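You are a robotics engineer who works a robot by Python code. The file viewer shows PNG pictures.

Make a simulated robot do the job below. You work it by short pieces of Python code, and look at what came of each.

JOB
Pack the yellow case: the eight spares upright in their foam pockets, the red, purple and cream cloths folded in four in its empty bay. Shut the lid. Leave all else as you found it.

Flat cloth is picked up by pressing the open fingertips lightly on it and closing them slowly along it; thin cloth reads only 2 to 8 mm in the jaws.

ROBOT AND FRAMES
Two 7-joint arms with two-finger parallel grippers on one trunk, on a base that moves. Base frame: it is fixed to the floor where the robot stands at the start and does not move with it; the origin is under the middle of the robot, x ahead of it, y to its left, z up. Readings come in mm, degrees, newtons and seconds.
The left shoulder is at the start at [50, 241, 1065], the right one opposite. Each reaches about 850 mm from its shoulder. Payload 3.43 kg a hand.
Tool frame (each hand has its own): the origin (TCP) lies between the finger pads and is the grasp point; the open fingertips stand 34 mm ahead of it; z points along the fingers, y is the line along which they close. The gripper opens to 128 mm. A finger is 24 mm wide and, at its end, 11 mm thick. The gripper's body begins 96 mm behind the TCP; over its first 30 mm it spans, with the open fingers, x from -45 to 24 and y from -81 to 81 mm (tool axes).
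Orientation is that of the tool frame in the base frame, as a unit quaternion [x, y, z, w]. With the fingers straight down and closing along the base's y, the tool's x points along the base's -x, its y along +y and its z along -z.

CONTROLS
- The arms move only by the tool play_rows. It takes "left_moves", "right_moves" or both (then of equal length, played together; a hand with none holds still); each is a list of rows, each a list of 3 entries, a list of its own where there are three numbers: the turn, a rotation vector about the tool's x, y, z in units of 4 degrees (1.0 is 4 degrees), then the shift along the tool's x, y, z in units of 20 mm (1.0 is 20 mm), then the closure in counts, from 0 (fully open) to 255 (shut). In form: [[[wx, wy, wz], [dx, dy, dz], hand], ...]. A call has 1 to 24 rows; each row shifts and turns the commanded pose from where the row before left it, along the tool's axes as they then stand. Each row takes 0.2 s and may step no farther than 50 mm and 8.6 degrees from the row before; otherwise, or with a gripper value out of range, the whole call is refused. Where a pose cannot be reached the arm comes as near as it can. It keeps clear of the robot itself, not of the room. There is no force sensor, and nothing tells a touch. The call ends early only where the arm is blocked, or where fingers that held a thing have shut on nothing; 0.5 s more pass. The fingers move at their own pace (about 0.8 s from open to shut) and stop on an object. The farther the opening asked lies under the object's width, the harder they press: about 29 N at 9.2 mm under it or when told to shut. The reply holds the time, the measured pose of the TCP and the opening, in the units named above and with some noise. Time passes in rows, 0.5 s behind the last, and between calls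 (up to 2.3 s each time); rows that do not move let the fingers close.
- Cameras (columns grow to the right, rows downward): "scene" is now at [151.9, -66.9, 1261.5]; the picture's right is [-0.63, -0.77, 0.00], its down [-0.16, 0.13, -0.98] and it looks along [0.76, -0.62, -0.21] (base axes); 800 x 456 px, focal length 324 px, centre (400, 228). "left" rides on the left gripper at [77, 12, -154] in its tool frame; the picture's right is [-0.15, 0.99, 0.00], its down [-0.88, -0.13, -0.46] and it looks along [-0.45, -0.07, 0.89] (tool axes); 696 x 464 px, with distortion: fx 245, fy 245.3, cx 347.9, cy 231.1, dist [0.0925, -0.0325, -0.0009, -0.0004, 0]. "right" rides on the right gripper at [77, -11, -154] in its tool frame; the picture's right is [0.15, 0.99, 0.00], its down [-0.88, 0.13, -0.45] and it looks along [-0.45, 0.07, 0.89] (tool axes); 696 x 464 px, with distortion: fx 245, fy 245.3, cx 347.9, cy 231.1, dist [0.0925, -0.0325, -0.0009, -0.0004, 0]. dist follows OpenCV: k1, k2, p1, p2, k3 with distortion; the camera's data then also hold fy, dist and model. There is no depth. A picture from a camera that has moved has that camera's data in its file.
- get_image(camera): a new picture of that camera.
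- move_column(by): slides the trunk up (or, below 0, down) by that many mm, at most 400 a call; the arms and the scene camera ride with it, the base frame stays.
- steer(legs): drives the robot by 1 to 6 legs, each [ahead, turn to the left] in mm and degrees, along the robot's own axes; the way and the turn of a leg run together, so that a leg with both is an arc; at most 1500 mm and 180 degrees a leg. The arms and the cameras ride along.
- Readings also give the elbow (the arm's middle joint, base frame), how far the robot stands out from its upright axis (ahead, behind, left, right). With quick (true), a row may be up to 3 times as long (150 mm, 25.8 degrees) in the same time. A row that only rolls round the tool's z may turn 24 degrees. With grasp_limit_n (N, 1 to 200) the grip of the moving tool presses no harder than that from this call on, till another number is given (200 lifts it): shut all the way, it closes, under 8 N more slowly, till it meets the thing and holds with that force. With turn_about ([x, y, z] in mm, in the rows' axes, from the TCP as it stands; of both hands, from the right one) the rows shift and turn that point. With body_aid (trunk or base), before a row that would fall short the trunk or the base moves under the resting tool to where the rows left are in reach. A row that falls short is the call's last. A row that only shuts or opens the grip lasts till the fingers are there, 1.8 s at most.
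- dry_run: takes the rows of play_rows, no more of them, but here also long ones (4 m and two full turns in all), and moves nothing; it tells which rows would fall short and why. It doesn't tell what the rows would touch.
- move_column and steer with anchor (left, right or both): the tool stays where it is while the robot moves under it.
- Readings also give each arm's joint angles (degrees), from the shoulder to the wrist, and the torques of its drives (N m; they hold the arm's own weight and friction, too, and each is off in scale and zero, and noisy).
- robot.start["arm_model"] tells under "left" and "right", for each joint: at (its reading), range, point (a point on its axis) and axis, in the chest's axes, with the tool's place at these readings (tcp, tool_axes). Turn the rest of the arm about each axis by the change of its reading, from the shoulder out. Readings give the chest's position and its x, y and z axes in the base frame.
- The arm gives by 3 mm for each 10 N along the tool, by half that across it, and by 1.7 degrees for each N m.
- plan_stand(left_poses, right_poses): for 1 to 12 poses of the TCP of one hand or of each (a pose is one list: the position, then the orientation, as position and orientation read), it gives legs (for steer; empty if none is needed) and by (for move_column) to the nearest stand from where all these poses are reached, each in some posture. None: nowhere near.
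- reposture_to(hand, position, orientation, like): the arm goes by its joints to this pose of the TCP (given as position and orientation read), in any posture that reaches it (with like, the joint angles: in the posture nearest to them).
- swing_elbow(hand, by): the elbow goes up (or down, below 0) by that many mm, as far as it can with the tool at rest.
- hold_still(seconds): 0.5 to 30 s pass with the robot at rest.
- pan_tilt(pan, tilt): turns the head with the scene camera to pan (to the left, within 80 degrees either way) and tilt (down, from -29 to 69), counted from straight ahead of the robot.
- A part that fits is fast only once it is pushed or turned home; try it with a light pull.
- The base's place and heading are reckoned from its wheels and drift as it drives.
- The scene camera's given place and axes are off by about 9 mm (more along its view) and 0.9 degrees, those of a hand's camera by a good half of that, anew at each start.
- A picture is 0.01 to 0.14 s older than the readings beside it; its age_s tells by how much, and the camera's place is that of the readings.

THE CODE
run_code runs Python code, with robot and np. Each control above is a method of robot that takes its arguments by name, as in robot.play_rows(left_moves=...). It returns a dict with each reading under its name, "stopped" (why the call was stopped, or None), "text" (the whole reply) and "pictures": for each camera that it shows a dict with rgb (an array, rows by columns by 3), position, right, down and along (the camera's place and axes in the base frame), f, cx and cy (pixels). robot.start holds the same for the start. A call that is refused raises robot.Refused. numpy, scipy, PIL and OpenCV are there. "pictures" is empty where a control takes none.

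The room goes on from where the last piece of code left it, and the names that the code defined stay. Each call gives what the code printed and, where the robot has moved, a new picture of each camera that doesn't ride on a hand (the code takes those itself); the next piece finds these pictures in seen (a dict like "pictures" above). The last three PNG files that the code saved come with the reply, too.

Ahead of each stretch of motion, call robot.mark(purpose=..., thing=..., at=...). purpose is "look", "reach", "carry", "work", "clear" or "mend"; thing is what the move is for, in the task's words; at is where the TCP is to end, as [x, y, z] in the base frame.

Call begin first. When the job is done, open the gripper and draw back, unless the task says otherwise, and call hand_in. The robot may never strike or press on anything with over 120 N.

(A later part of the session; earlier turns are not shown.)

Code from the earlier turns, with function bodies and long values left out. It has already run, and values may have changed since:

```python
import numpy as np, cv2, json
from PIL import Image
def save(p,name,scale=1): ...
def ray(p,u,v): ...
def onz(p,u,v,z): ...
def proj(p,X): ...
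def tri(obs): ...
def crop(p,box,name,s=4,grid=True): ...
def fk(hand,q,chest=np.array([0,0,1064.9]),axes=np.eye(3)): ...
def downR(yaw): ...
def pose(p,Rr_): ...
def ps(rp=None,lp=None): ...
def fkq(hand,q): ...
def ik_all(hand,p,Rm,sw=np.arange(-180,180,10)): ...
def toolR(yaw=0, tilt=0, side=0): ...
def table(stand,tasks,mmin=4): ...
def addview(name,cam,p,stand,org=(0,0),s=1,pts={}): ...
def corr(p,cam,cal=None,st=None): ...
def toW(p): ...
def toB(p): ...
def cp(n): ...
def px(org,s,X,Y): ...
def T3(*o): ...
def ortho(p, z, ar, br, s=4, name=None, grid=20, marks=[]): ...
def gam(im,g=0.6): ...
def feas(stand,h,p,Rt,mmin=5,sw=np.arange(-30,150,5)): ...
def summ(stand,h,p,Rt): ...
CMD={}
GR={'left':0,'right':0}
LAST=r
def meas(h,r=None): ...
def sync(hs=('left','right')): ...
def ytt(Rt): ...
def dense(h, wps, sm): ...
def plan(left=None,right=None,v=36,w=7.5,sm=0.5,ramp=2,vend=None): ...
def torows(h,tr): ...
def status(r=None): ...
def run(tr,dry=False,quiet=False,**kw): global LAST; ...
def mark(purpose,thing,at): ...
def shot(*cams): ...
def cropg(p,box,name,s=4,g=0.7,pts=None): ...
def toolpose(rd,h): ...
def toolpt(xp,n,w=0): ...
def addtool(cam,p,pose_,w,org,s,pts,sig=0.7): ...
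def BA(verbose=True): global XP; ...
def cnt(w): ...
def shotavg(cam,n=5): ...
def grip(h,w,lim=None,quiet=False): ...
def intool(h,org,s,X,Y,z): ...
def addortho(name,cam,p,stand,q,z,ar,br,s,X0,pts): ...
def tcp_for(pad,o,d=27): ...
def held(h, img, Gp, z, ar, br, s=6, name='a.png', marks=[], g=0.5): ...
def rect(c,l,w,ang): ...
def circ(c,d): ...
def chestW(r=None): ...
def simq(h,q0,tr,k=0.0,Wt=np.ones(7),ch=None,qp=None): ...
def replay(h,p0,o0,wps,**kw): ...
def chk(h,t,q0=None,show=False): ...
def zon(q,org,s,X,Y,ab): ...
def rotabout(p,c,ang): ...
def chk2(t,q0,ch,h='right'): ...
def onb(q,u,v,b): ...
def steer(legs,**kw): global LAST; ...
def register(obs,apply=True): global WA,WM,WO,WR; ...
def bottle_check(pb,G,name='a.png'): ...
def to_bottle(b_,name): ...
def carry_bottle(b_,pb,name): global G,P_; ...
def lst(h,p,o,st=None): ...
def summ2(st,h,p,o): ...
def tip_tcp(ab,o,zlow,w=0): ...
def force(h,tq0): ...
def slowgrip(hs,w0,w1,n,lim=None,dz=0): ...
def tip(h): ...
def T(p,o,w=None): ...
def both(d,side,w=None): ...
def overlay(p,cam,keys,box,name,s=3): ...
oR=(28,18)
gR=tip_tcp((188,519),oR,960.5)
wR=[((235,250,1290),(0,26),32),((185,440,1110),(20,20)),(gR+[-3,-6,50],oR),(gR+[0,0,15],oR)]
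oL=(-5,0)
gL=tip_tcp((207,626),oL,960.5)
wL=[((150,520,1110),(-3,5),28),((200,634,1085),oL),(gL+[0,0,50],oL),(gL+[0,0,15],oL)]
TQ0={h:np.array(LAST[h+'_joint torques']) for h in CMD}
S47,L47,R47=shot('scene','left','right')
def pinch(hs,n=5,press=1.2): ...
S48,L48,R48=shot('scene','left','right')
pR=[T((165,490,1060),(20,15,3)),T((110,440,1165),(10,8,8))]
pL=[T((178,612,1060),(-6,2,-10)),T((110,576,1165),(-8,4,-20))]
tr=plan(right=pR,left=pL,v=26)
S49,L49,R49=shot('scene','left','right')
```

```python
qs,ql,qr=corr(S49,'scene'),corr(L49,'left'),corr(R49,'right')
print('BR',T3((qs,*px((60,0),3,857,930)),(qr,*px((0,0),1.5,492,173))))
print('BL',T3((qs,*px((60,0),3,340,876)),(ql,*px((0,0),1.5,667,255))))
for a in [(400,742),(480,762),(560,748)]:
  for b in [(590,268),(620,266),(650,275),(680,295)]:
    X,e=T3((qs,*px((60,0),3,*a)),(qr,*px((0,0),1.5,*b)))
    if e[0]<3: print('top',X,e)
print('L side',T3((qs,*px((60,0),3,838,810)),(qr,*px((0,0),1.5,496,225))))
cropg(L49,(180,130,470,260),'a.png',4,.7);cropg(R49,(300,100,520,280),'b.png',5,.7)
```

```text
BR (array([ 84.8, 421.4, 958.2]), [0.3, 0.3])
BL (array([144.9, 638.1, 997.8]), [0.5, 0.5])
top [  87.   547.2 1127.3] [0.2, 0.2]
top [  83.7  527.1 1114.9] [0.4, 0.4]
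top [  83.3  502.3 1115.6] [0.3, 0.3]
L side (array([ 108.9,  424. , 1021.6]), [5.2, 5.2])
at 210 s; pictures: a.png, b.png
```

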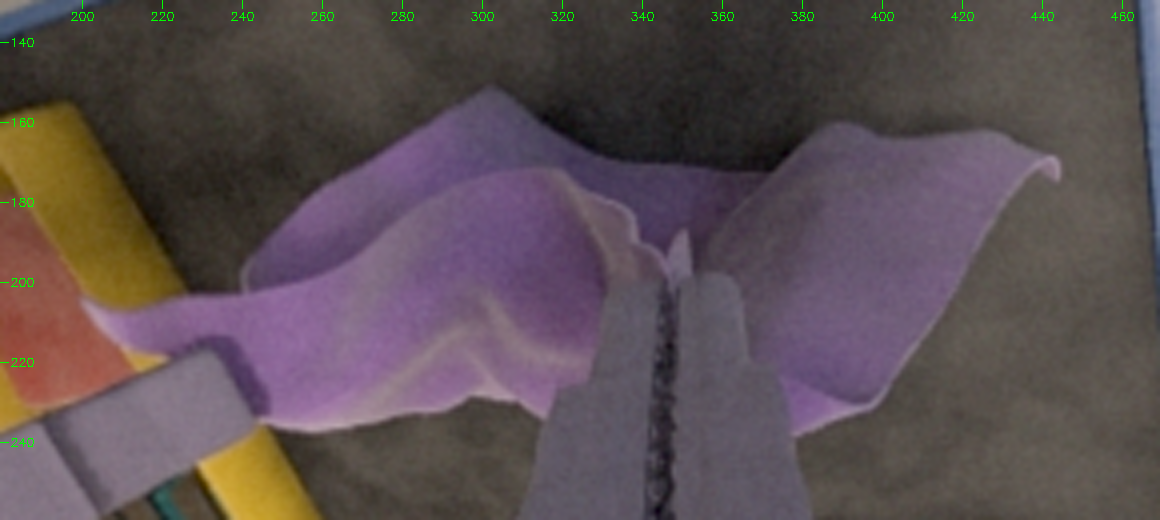

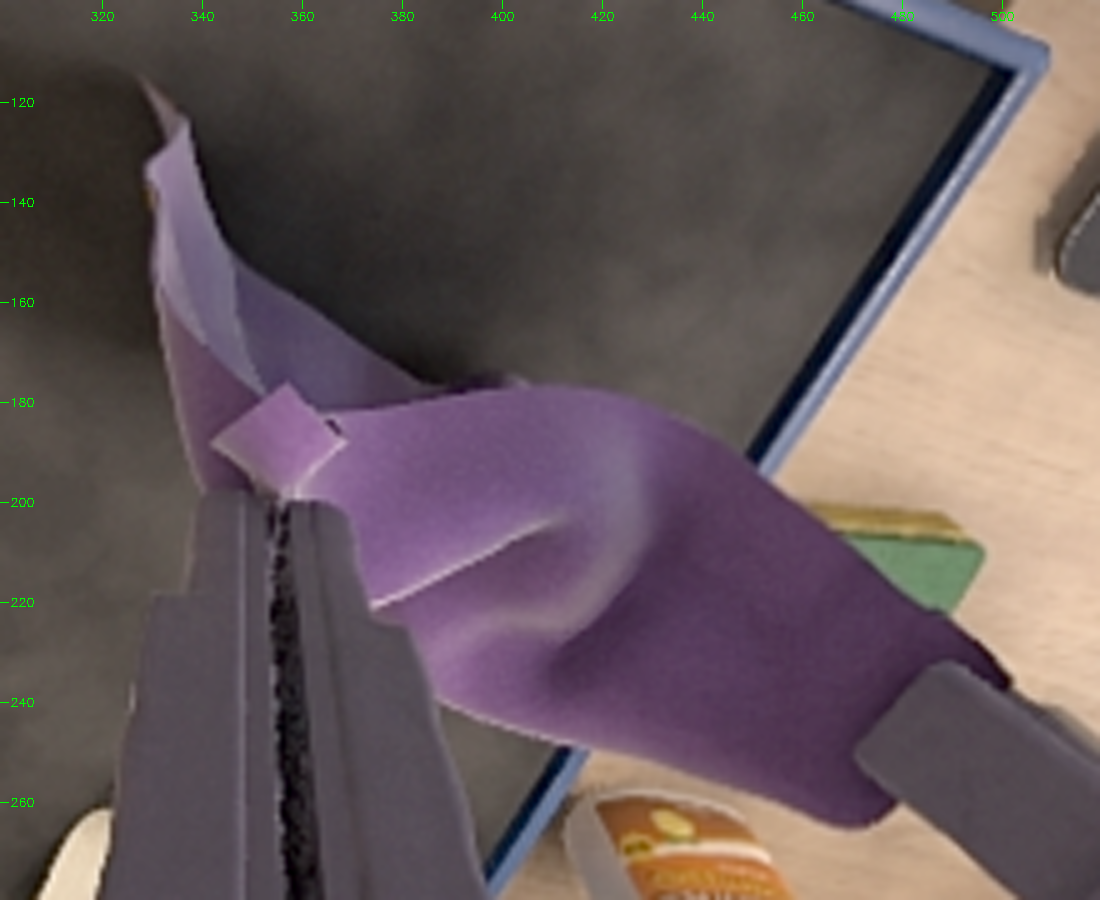

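```python
pR=[T((82,405,1180),(6,6,8))];pL=[T((78,572,1180),(-8,4,-20))]
tr=plan(right=pR,left=pL,v=16);chk('right',tr['right']);chk('left',tr['left'])
run(tr)
S50,L50,R50=shot('scene','left','right');cropg(S50,(60,100,460,400),'c.png',3,.9);cropg(L50,(130,110,500,280),'a.png',3,.7);cropg(R50,(280,100,560,280),'b.png',4,.7)
```

```text
right 5 rows; end q [ 117.   11.  -84.   85.  -65.   92. -118.] margins [53. 28. 62. 59. 96. 23. 49.] elbow b min 100.0 z min 1367.0 end [ -65.  100. 1374.] err 0.0
left 5 rows; end q [ 133.   64. -102.  112.  -53.   89. -127.] margins [ 37.  83.  43.  32. 109.  26.  41.] elbow b min 899.0 z min 1332.0 end [ -81.  904. 1334.] err 0.0
left [  77.2  584.  1212.7] [ -8.1   3.9 -19.9] err [-0.2  0.2  0.8] w 2.6 q [ 133   64 -101  112  -53   90 -127] elb [ -80.  903. 1333.]
right [  80.2  400.6 1213.8] [6.1 6.1 7.7] err [1.2 0.7 0.3] w 2.2 q [ 118   10  -85   84  -65   92 -119] elb [ -66.  103. 1377.]
t 212.4 chest z 1230.4 stopped None
at 214 s; pictures: scene, c.png, a.png, b.png
```

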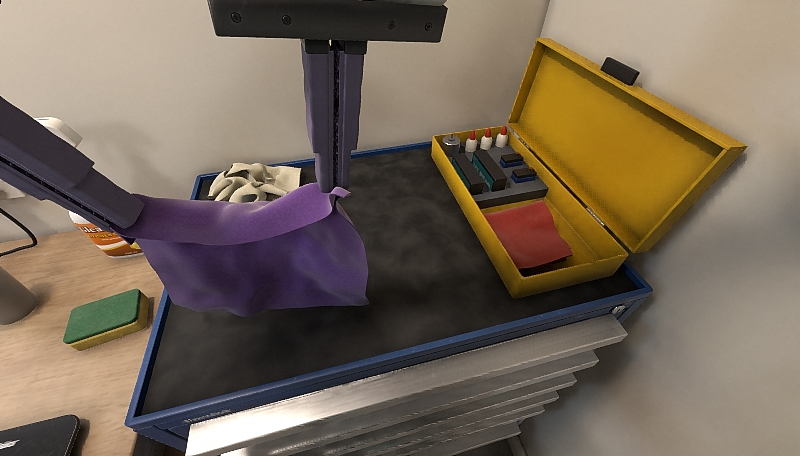

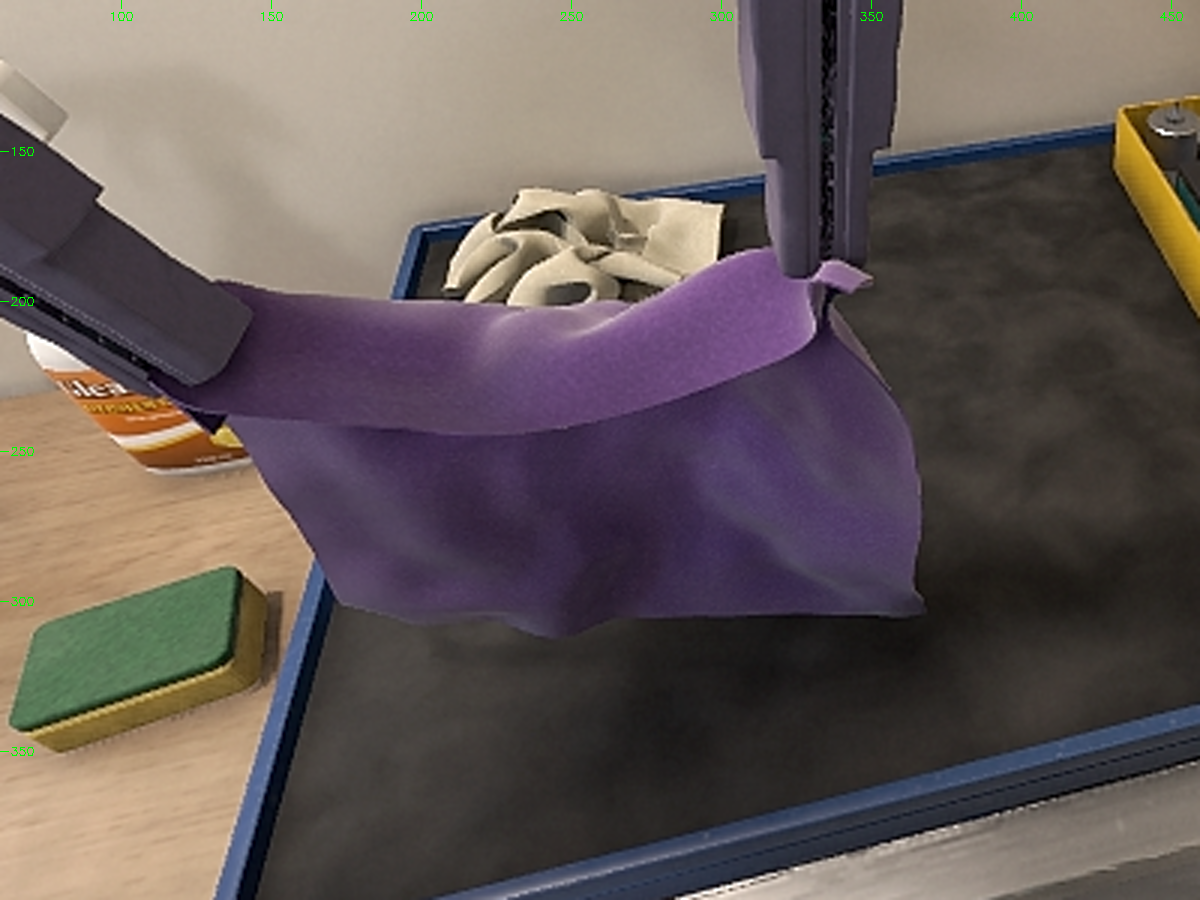

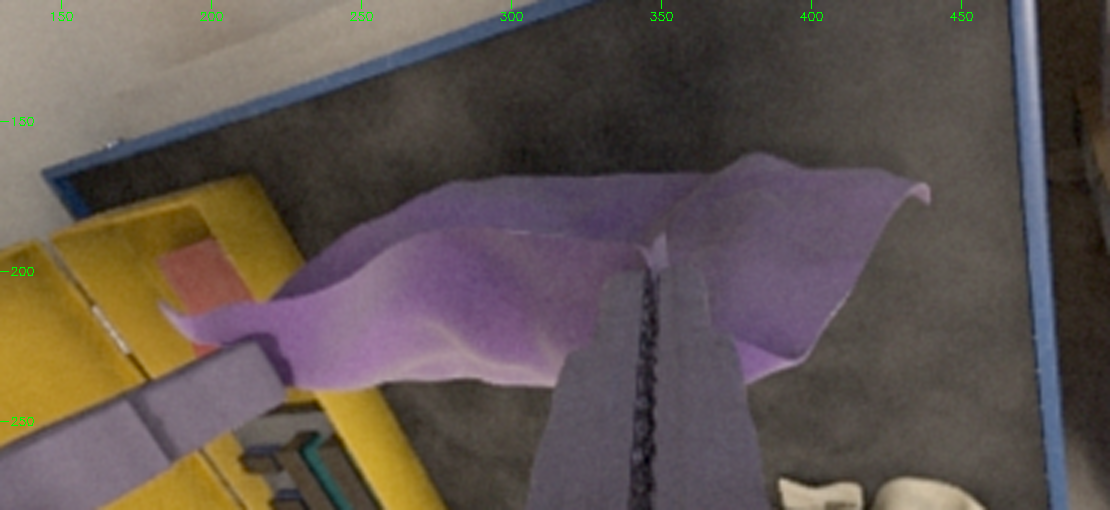

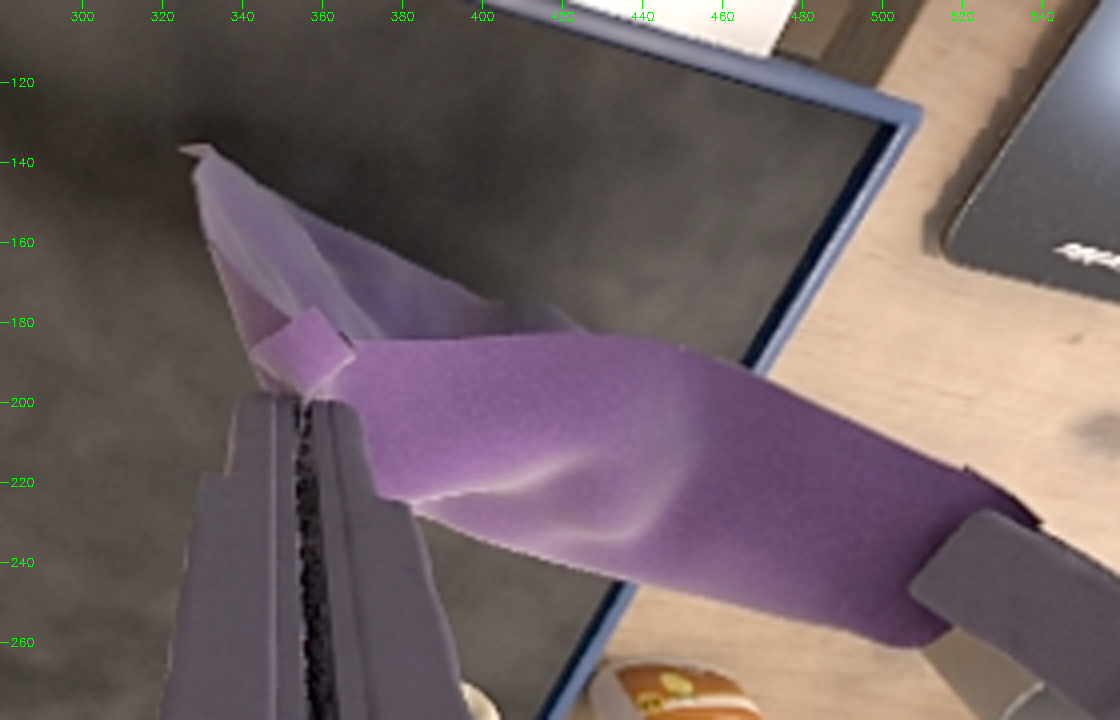

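```python
pR=[T((105,396,1155),(6,6,8)),T((185,392,1110),(6,8,6)),T((262,392,1050),(6,14,5))]
pL=[T((101,570,1155),(-8,4,-20)),T((181,568,1110),(-8,4,-18)),T((258,568,1050),(-8,6,-15))]
tr=plan(right=pR,left=pL,v=20);chk('right',tr['right']);chk('left',tr['left'])
run(tr)
S51,L51,R51=shot('scene','left','right');cropg(S51,(100,130,460,400),'c.png',3,.9);save(L51,'a.png',1.5);save(R51,'b.png',1.5)
```

```text
right 14 rows; end q [ 103.   -2.  -96.   54.  -81.   78. -141.] margins [53. 21. 51. 52. 83. 23. 31.] elbow b min 98.0 z min 1296.0 end [ -24.  162. 1296.] err 0.0
left 14 rows; end q [ 112.   46. -110.   81.  -65.   76. -148.] margins [38. 69. 37. 32. 99. 26. 24.] elbow b min 829.0 z min 1309.0 end [   6.  829. 1309.] err 0.0
left [ 255.5  578.  1083.3] [ -8.1   5.8 -14.9] err [-0.3  0.8  0.6] w 2.6 q [ 112   46 -110   81  -65   76 -148] elb [   6.  828. 1311.]
right [ 254.7  389.3 1083.1] [ 6.2 14.1  4.6] err [0.5 1.1 0.2] w 2.2 q [ 102   -2  -96   54  -82   78 -141] elb [ -25.  164. 1294.]
t 217.2 chest z 1231.4 stopped None
at 217 s; pictures: scene, c.png, a.png, b.png
```

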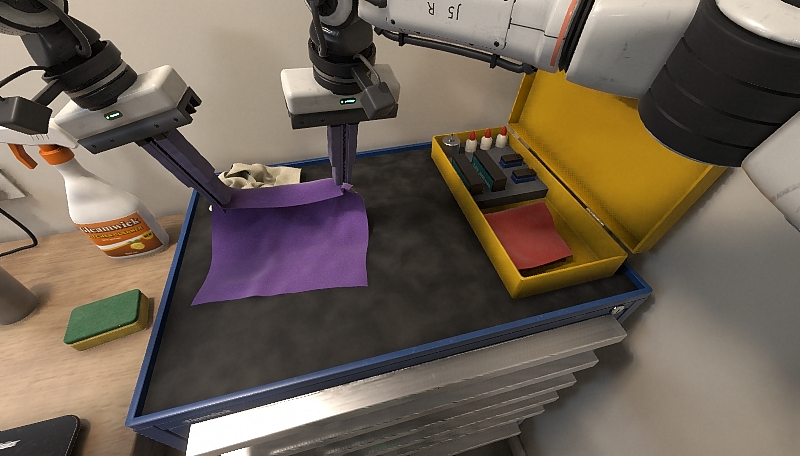

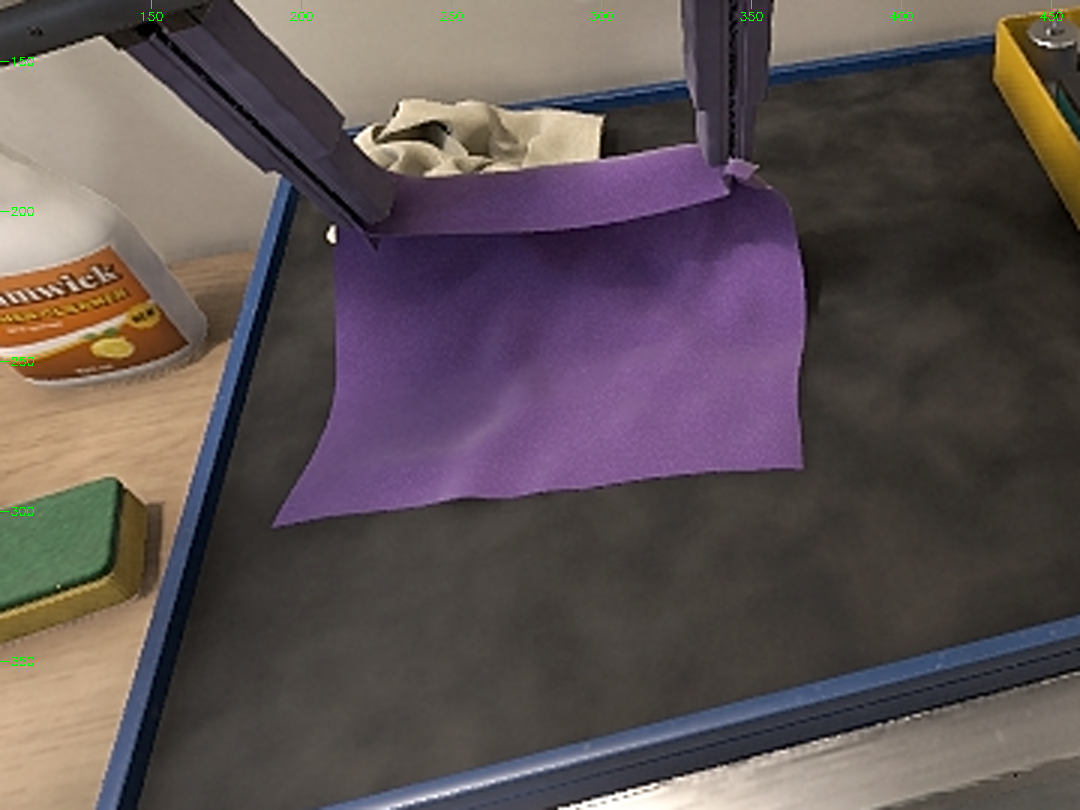

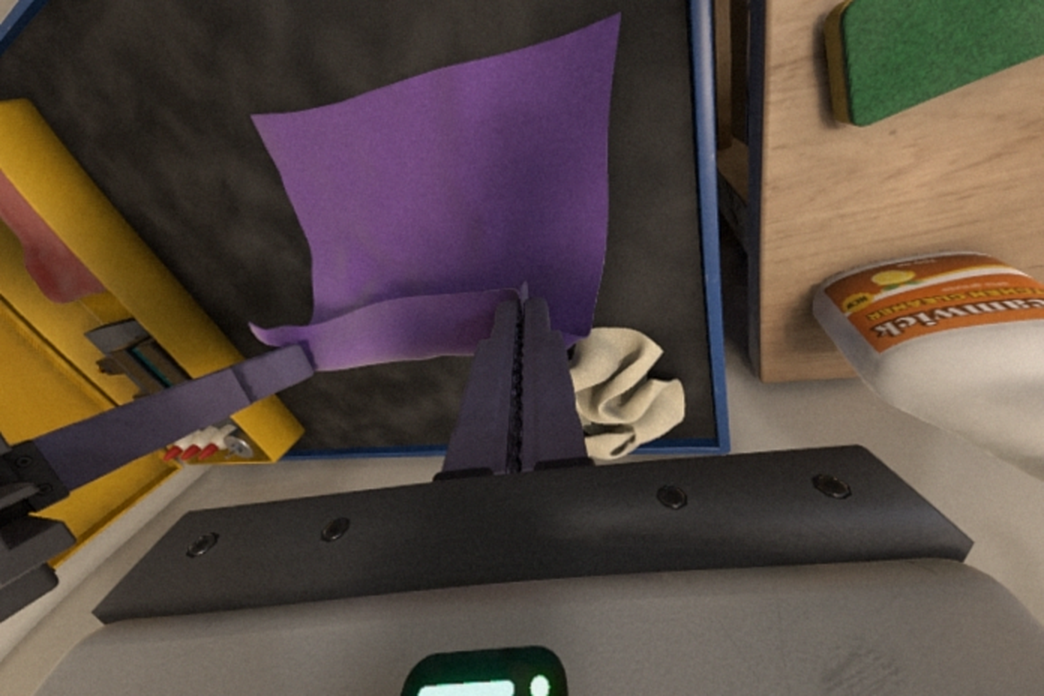

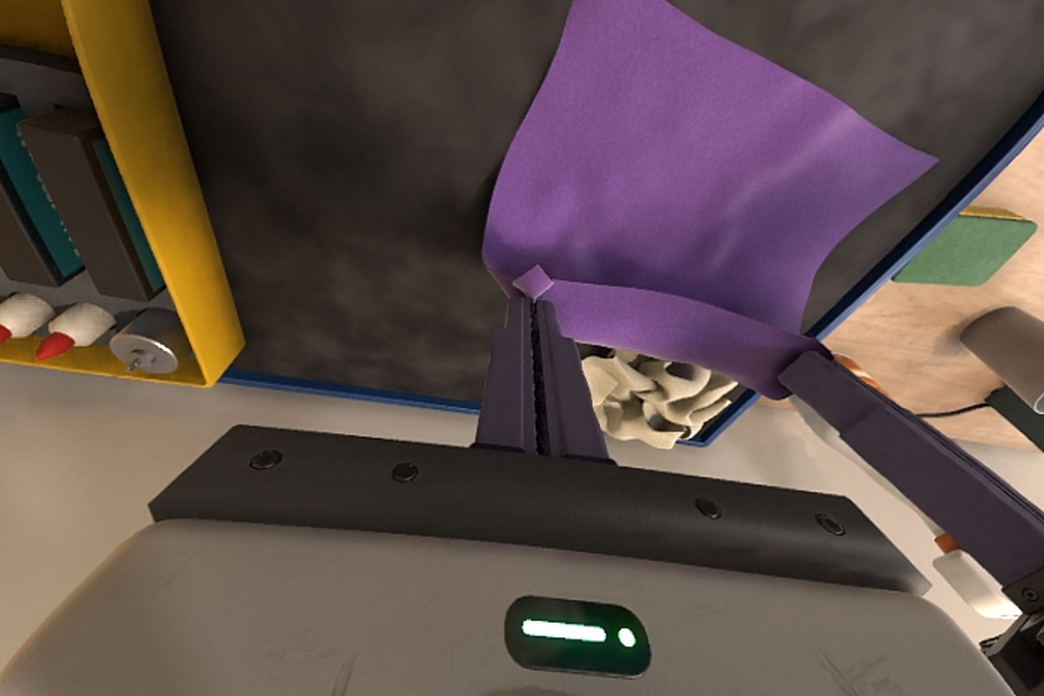

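```python
qs,ql,qr=corr(S51,'scene'),corr(L51,'left'),corr(R51,'right')
print('BR',T3((qs,*px((100,130),3,803,469)),(ql,*px((0,0),1.5,251,115))))
print('BL',T3((qs,*px((100,130),3,272,528)),(ql,*px((0,0),1.5,621,13)),(qr,*px((0,0),1.5,938,159))))
print('held R corner',T3((qr,*px((0,0),1.5,537,264)),(ql,*px((0,0),1.5,249,324))),tip('right'))
Image.fromarray(gam(ortho(qs,962,(80,360),(330,680),3,grid=20),.8)).save('a.png')
```

```text
BR (array([114.4, 385.1, 961. ]), [0.3, 0.3])
BL (array([145. , 633.5, 960.1]), [0.4, 0.2, 0.3])
held R corner (array([ 226.6,  385.6, 1056.2]), [0.4, 0.4]) [ 262.  392. 1050.]
at 217 s; pictures: a.png
```

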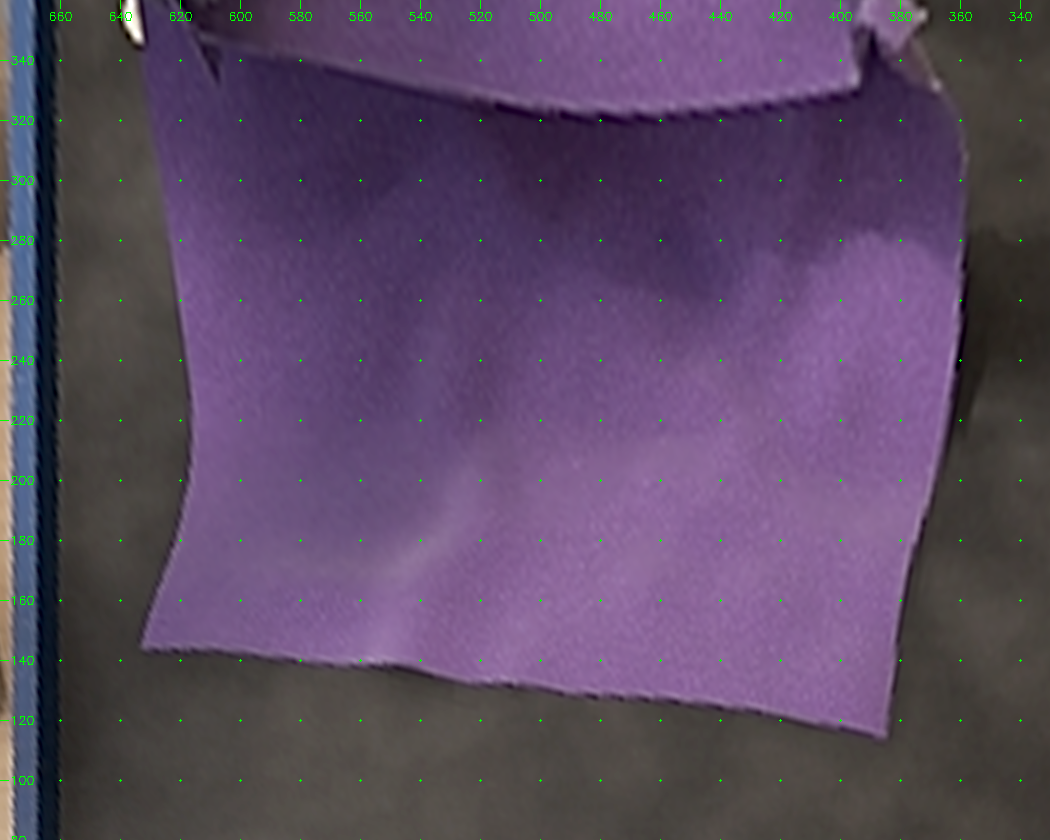

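```python
oR=(24,18);oL=(-6,2)
eR=tip_tcp((146,420.4),oR,963.5);eL=tip_tcp((158.4,594.7),oL,963.5)
pR=[T((215,406,1045),(10,16,3)),T((168,417,1018),(18,18,0)),T((145,420.4,985),oR),(eR,oR)]
pL=[T((222,581,1046),(-8,6,-10)),T((180,592,1020),(-7,4,-4)),T((157,594.7,985),oL),(eL,oL)]
tr=plan(right=pR,left=pL,v=[18,18,16,10]);chk('right',tr['right']);chk('left',tr['left'])
run(tr)
S52,L52,R52=shot('scene','left','right');cropg(L52,(150,100,520,330),'a.png',3,.8);cropg(R52,(200,100,570,330),'b.png',3,.8)
```

```text
right 13 rows; end q [ 100.    8. -103.   94.  -95.   67. -126.] margins [66. 22. 44. 50. 69. 37. 33.] elbow b min 108.0 z min 1282.0 end [ -30.  109. 1282.] err 0.0
left 13 rows; end q [ 113.   49. -120.  107.  -80.   74. -123.] margins [53. 70. 27. 37. 84. 38. 25.] elbow b min 831.0 z min 1308.0 end [  -4.  844. 1308.] err 0.0
left [156.5 596.  998.6] [-6.2  1.8  0.1] err [-0.7  1.2  0.7] w 2.6 q [ 114   49 -120  107  -80   74 -124] elb [  -5.  843. 1310.]
right [138.2 416.7 999.7] [23.7 18.  -0. ] err [1.8 0.6 0.5] w 2.2 q [ 101    7 -104   93  -95   66 -125] elb [ -30.  111. 1286.]
t 220.1 chest z 1232.0 stopped None
at 222 s; pictures: scene, a.png, b.png
```

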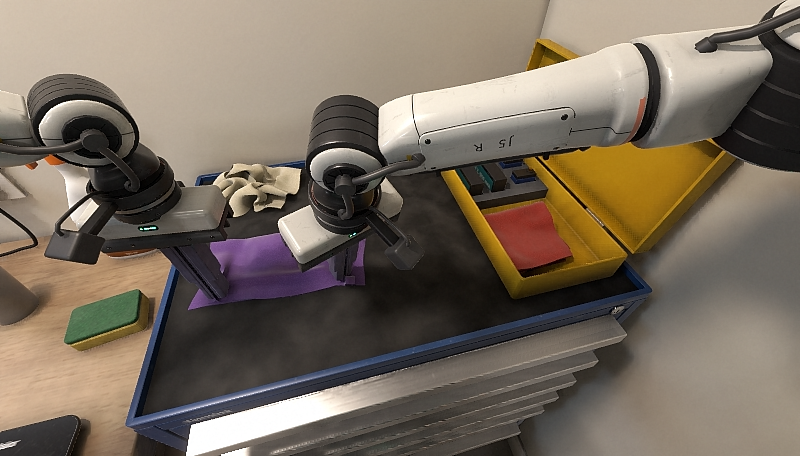

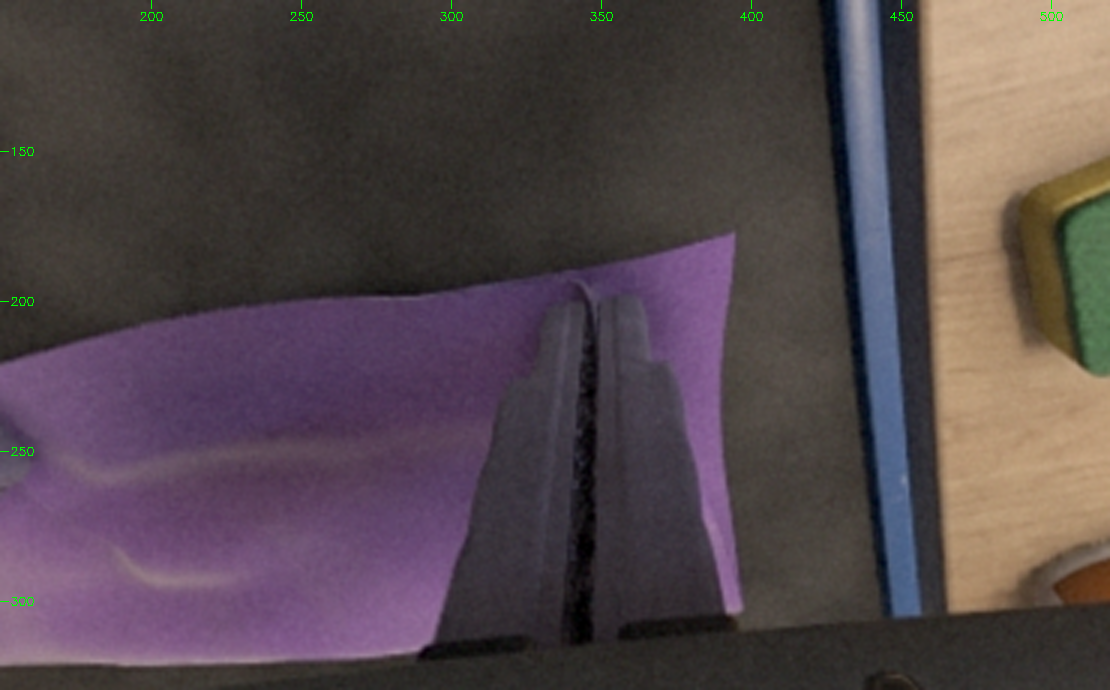

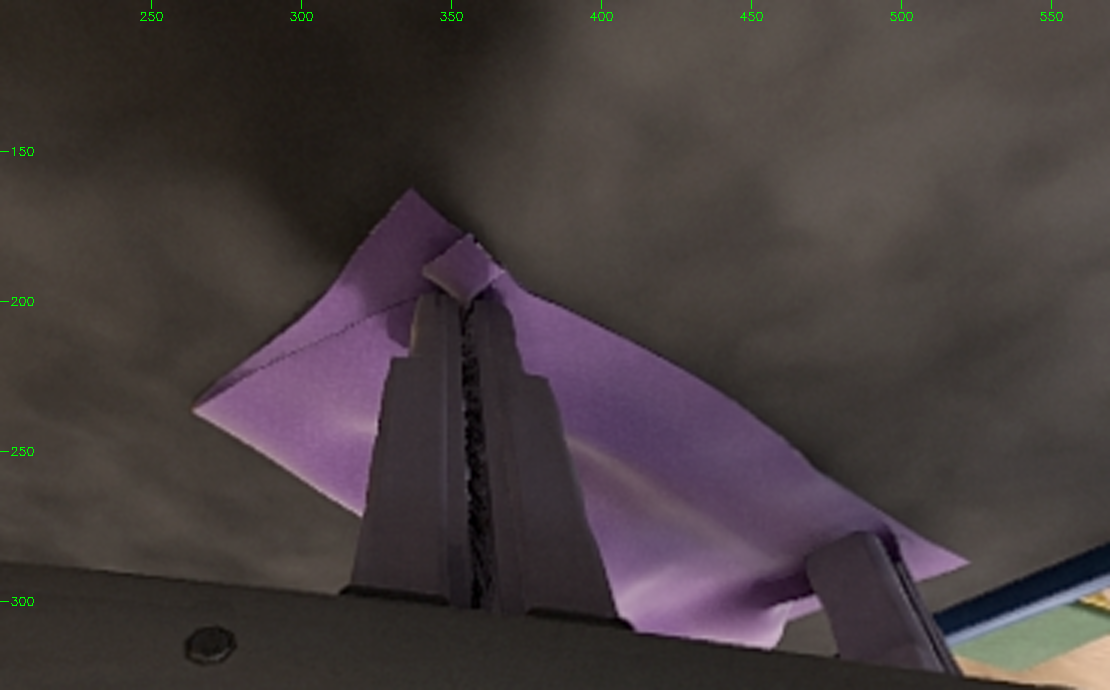

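```python
yR=toolR(*oR).as_matrix()[:,1];yL=toolR(*oL).as_matrix()[:,1]
mark("clear","purple cloth",(255,190,1385))
run(plan(right=[(eR-11*yR+[0,0,-0.5],oR,30)],left=[(eL+11*yL+[0,0,-0.5],oL,30)],v=3,ramp=0),quiet=True)
pR=[(eR-11*yR+[0,0,45],oR),((200,300,1220),(8,24),30),((255,190,1385),(-4,28))]
pL=[(eL+11*yL+[0,0,45],oL),((180,570,1075),(-7,2),50),((195,505,1060),(-8,2),60)]
tr=plan(right=pR,left=pL,v=[20,40,40]);chk('right',tr['right']);chk('left',tr['left'])
run(tr)
S53,L53=shotavg('scene',3),shotavg('left',3);save(L53,'a.png',1.5)
Image.fromarray(gam(np.vstack([ortho(corr(S53,'scene'),965,(90,300),(340,670),3,grid=20),ortho(corr(L53,'left'),965,(90,300),(340,670),3,grid=20)]),.8)).save('b.png')
```

```text
right 15 rows; end q [ 129.    8.  -92.   34.  -81.   97. -158.] margins [41. 31. 44. 32. 70. 18. 14.] elbow b min 59.0 z min 1288.0 end [ -93.  121. 1425.] err 0.0
left 15 rows; end q [ 115.   32. -114.   90.  -71.   79. -126.] margins [51. 55. 27. 37. 84. 33. 44.] elbow b min 760.0 z min 1310.0 end [  32.  760. 1338.] err 0.0
left [ 194.9  505.4 1060.5] [-7.6  2.1  0.1] err [-0.1  0.4  0.5] w 57.4 q [ 114   32 -113   90  -71   80 -125] elb [  31.  761. 1336.]
right [ 255.3  191.3 1386.6] [-3.9 28.1 -0.1] err [0.3 1.3 1.6] w 29.2 q [ 128    7  -91   33  -82   98 -158] elb [ -92.  125. 1424.]
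t 226.9 chest z 1231.2 stopped None
at 227 s; pictures: scene, a.png, b.png
```

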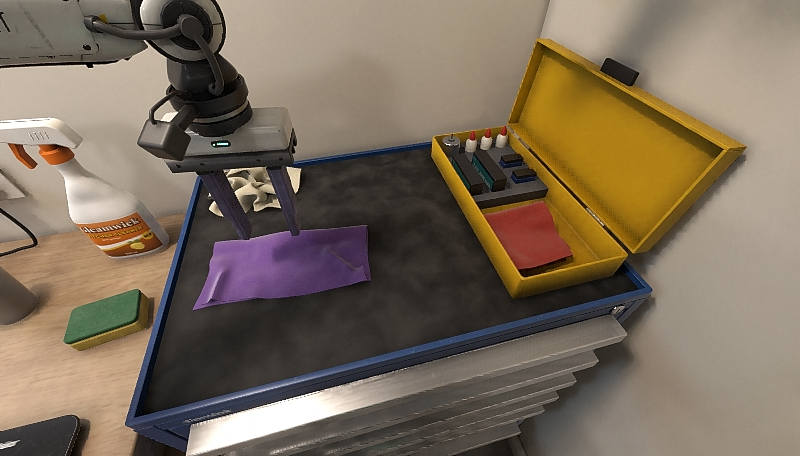

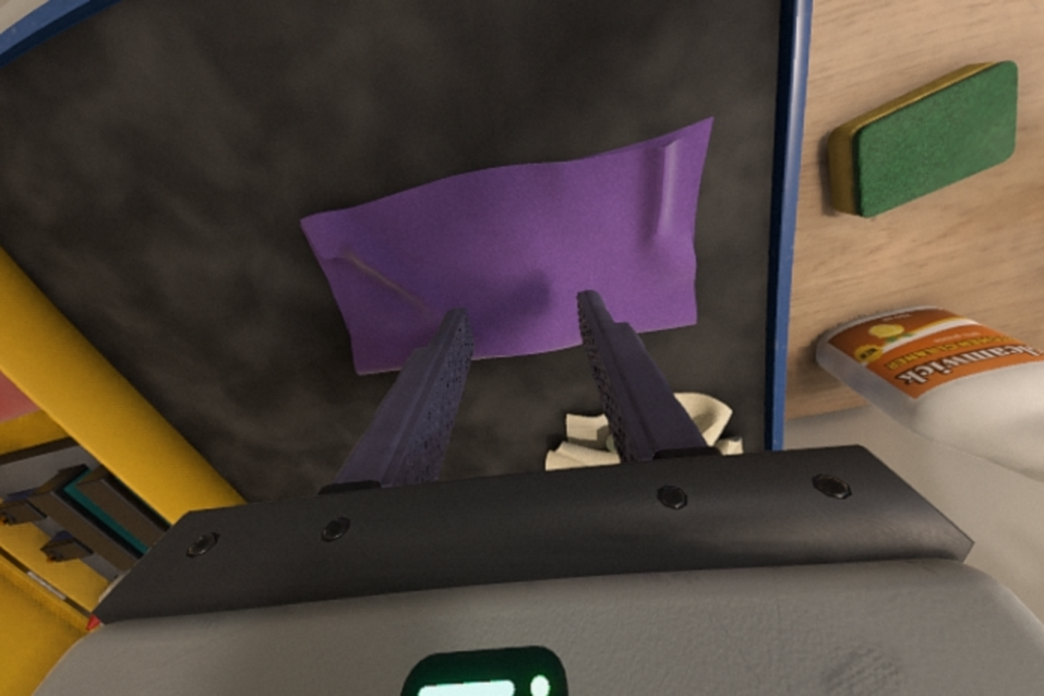

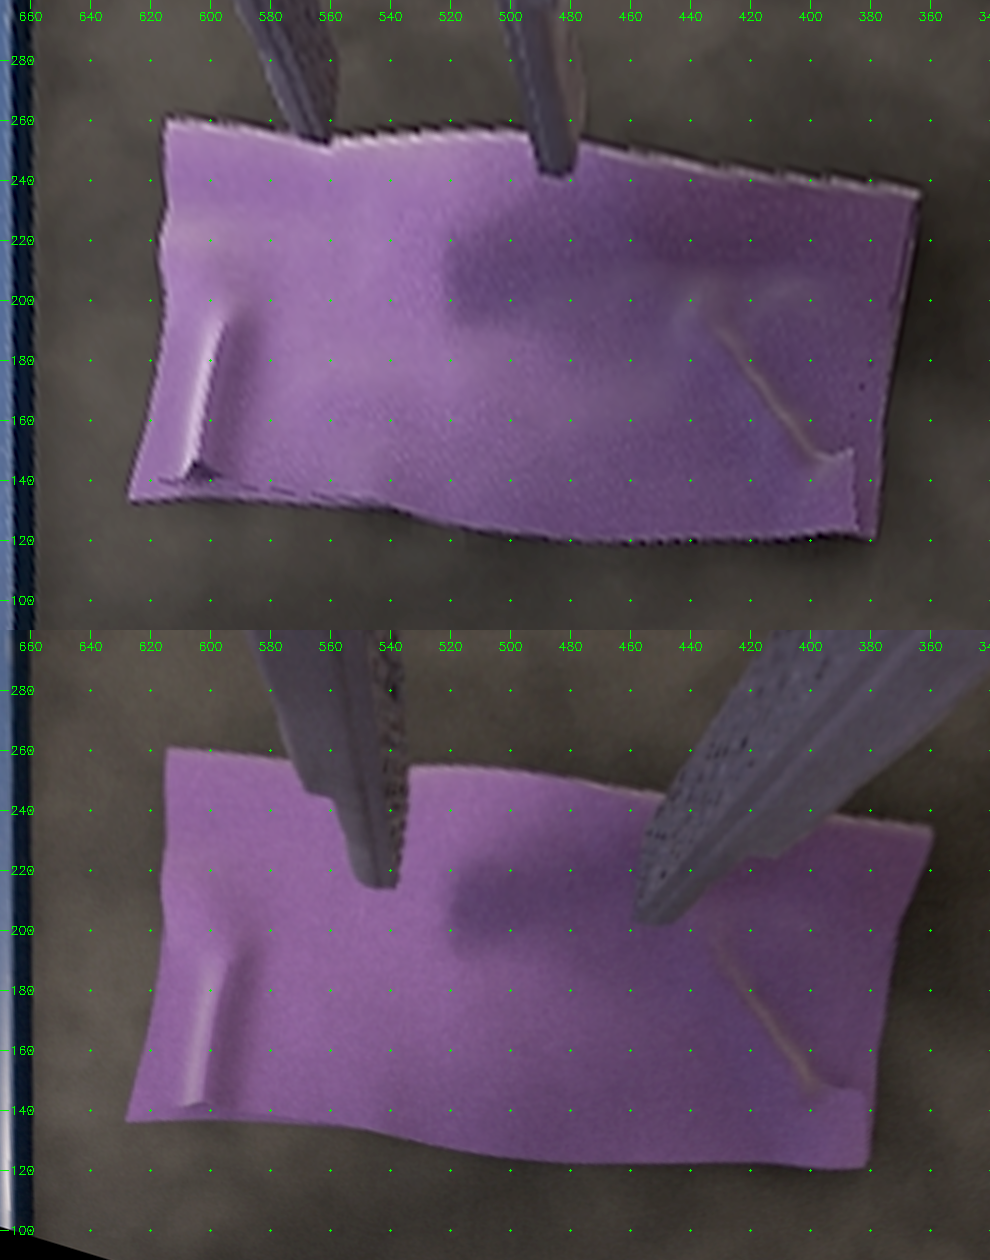

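```python
TQ0={h:np.array(LAST[h+'_joint torques']) for h in CMD}
oL=(-5.5,0);gL=tip_tcp((186,495),oL,961.5)
mark("reach","purple cloth",gL)
run(plan(left=[(gL+[0,0,18],oL),(gL,oL)],v=[20,7],ramp=1));print(force('left',TQ0['left']))
mark("work","purple cloth",gL)
pinch(['left'],8,press=1.0)
S54,L54=shot('scene','left');save(L54,'a.png',1.5);cropg(S54,(170,190,400,330),'c.png',5,.9)
```

```text
left [185.7 496.  996.5] [-5.5 -0.2  0.3] err [-0.3  1.   1. ] w 57.4 q [ 108   30 -116   90  -73   74 -121] elb [  45.  747. 1311.]
right [ 255.1  191.5 1386.3] [-3.9 28.1 -0.1] err [0.1 1.5 1.3] w 29.2 q [ 128    7  -91   33  -82   98 -158] elb [ -92.  125. 1424.]
t 228.7 chest z 1231.1 stopped None
[-0.2  1.4  3.2]
left [185.6 495.9 996.7] [-5.5  0.1  0.2] err [-0.4  0.9  1.2] w 4.4 q [ 109   30 -116   90  -74   74 -121] elb [  44.  748. 1311.]
right [ 255.1  191.5 1386.3] [-3.9 28.1 -0.1] err [0.1 1.5 1.3] w 29.2 q [ 128    7  -91   33  -82   98 -158] elb [ -92.  125. 1424.]
t 236.6 chest z 1231.1 stopped None
at 237 s; pictures: scene, a.png, c.png
```

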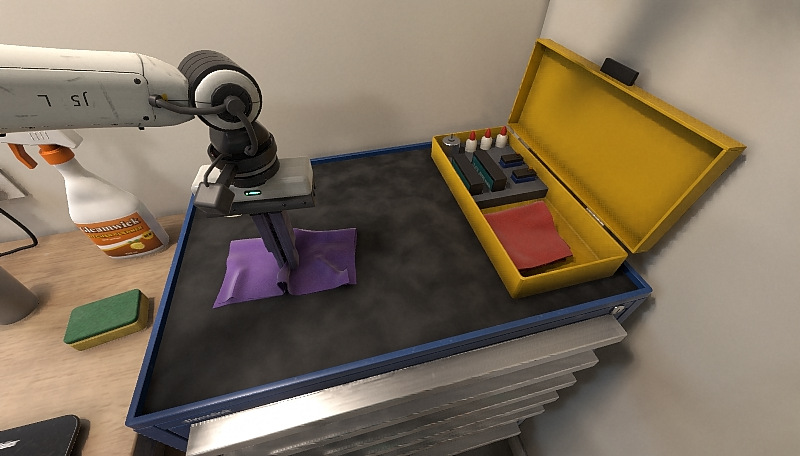

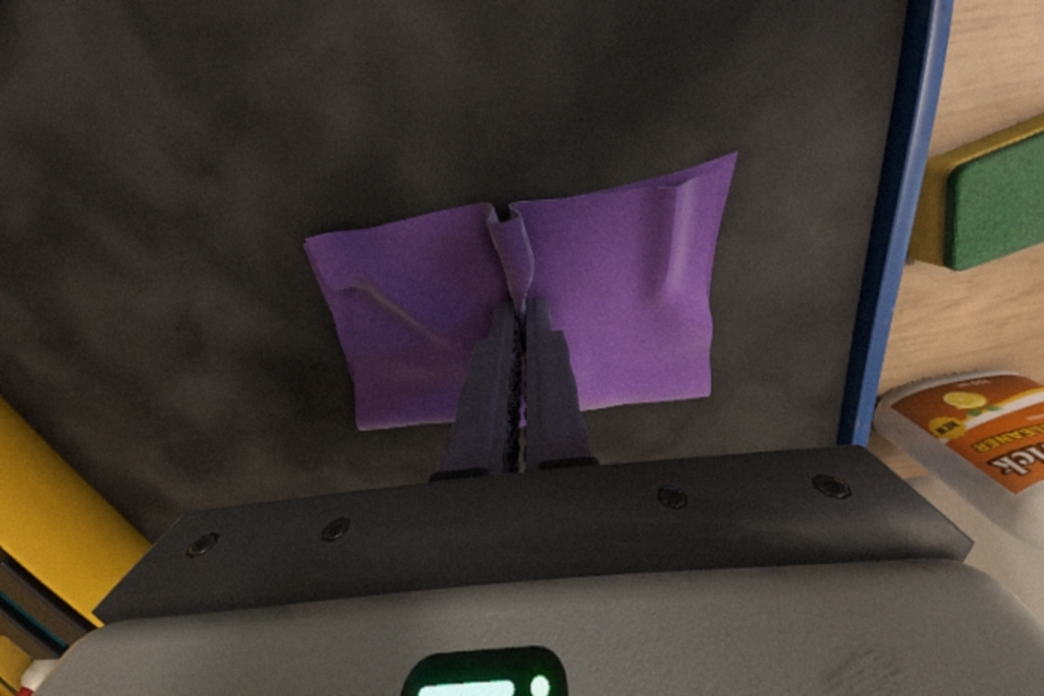

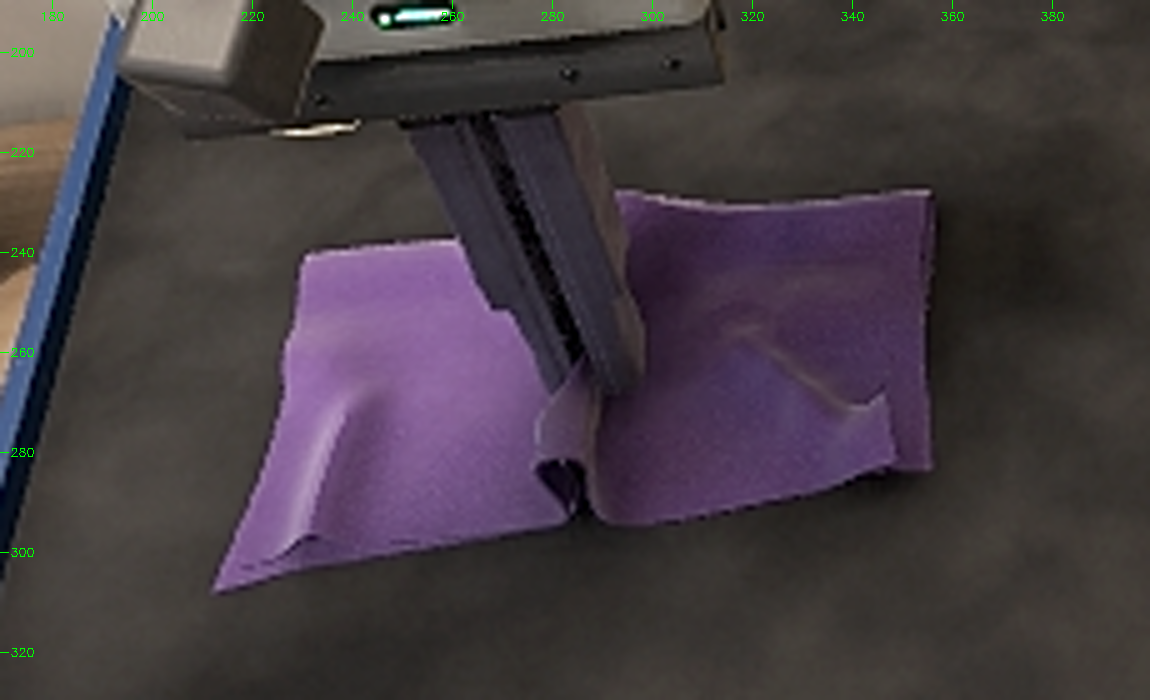

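```python
tL=tip('left')
tr=plan(left=[T(tL+[-5,-10,105],(-5,0,-3)),T((150,340,1128),(0,0,-14)),T((135,150,1130),(0,1,-36)),T((136,76,1105),(-3,2,-45))],v=[22,30,30,20]);chk('left',tr['left'])
mark("carry","purple cloth",(135,160,1035))
run(tr)
S55,L55=shot('scene','left');cropg(S55,(460,120,680,320),'c.png',5,.9);cropg(L55,(180,60,520,330),'a.png',3,.8)
```

```text
left 22 rows; end q [ 101.   -7.  -95.   59.  -61.   47. -115.] margins [52. 16. 31. 54. 91. 32. 50.] elbow b min 552.0 z min 1290.0 end [  43.  552. 1290.] err 0.0
left [ 136.4  100.7 1128.5] [ -2.9   2.  -44.8] err [ 0.   0.7 -0.5] w 4.1 q [ 102   -7  -96   59  -61   47 -115] elb [  43.  551. 1291.]
right [ 255.3  191.5 1386.1] [-3.9 28.1 -0.1] err [0.3 1.5 1.1] w 29.2 q [ 128    7  -91   34  -82   98 -158] elb [ -92.  124. 1424.]
t 241.5 chest z 1231.6 stopped None
at 242 s; pictures: scene, c.png, a.png
```

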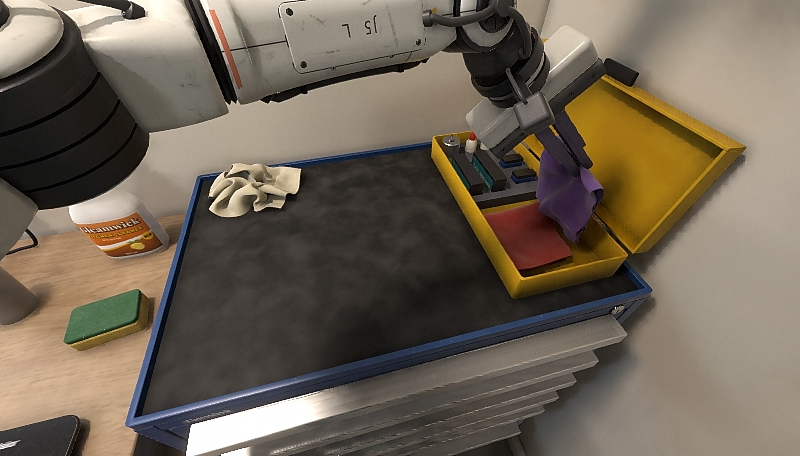

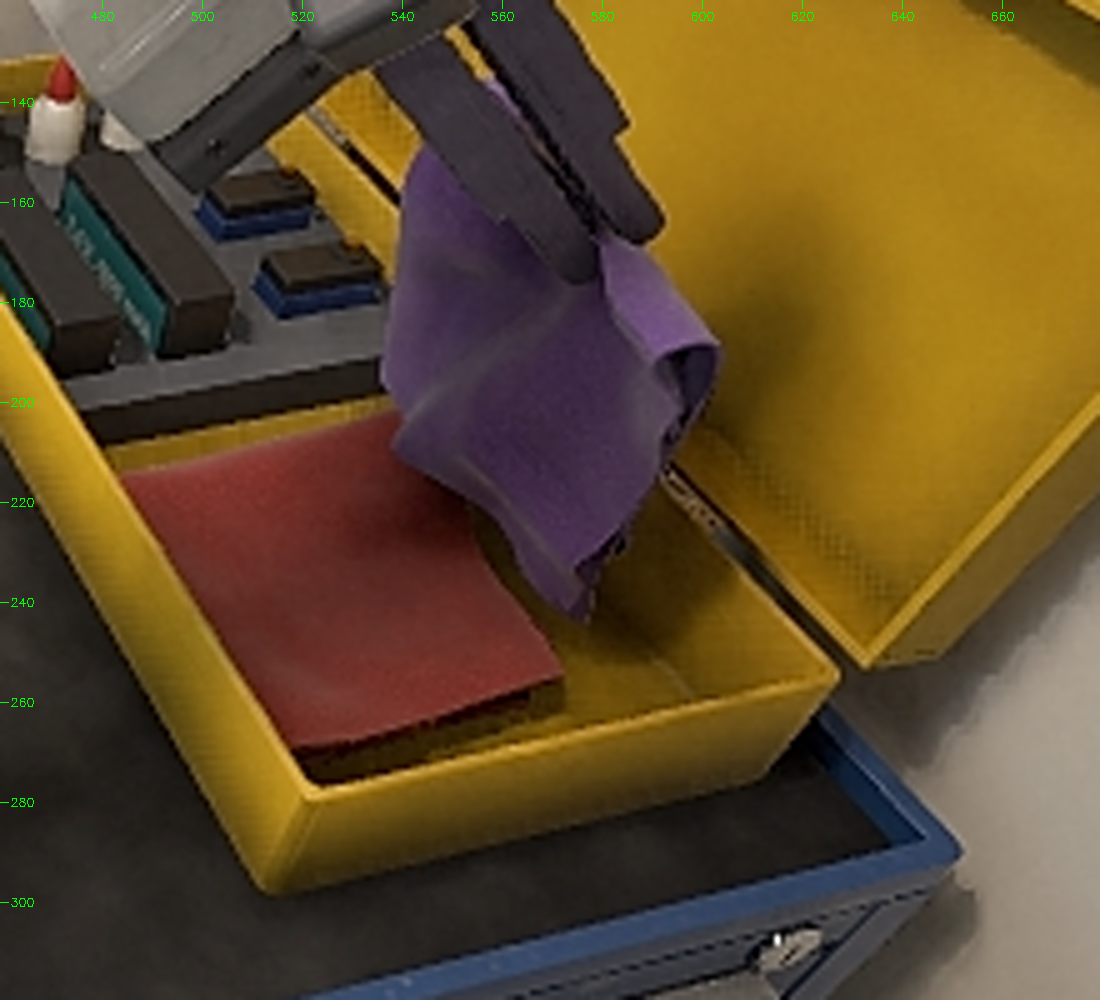

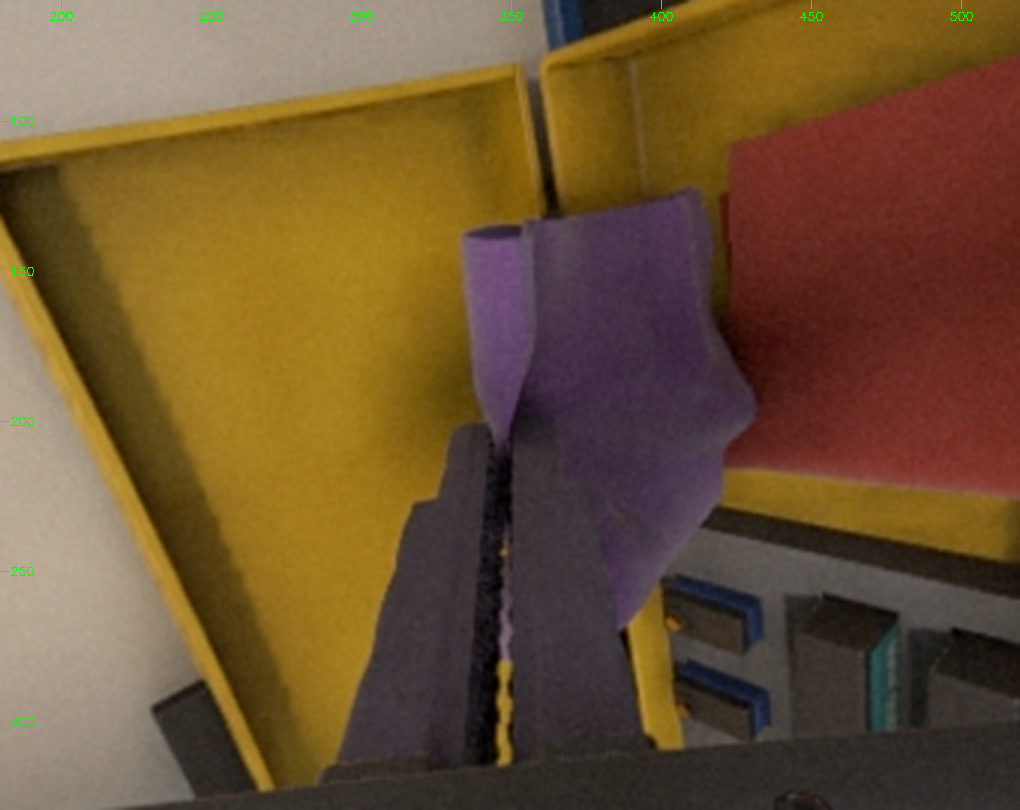

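```python
status()
```

```text
left [ 136.4  100.7 1128.5] [ -2.9   2.  -44.8] err [ 0.   0.7 -0.5] w 4.1 q [ 102   -7  -96   59  -61   47 -115] elb [  43.  551. 1291.]
right [ 255.3  191.5 1386.1] [-3.9 28.1 -0.1] err [0.3 1.5 1.1] w 29.2 q [ 128    7  -91   34  -82   98 -158] elb [ -92.  124. 1424.]
t 241.5 chest z 1231.6 stopped None
at 242 s; pictures: none, as the robot has not moved
```

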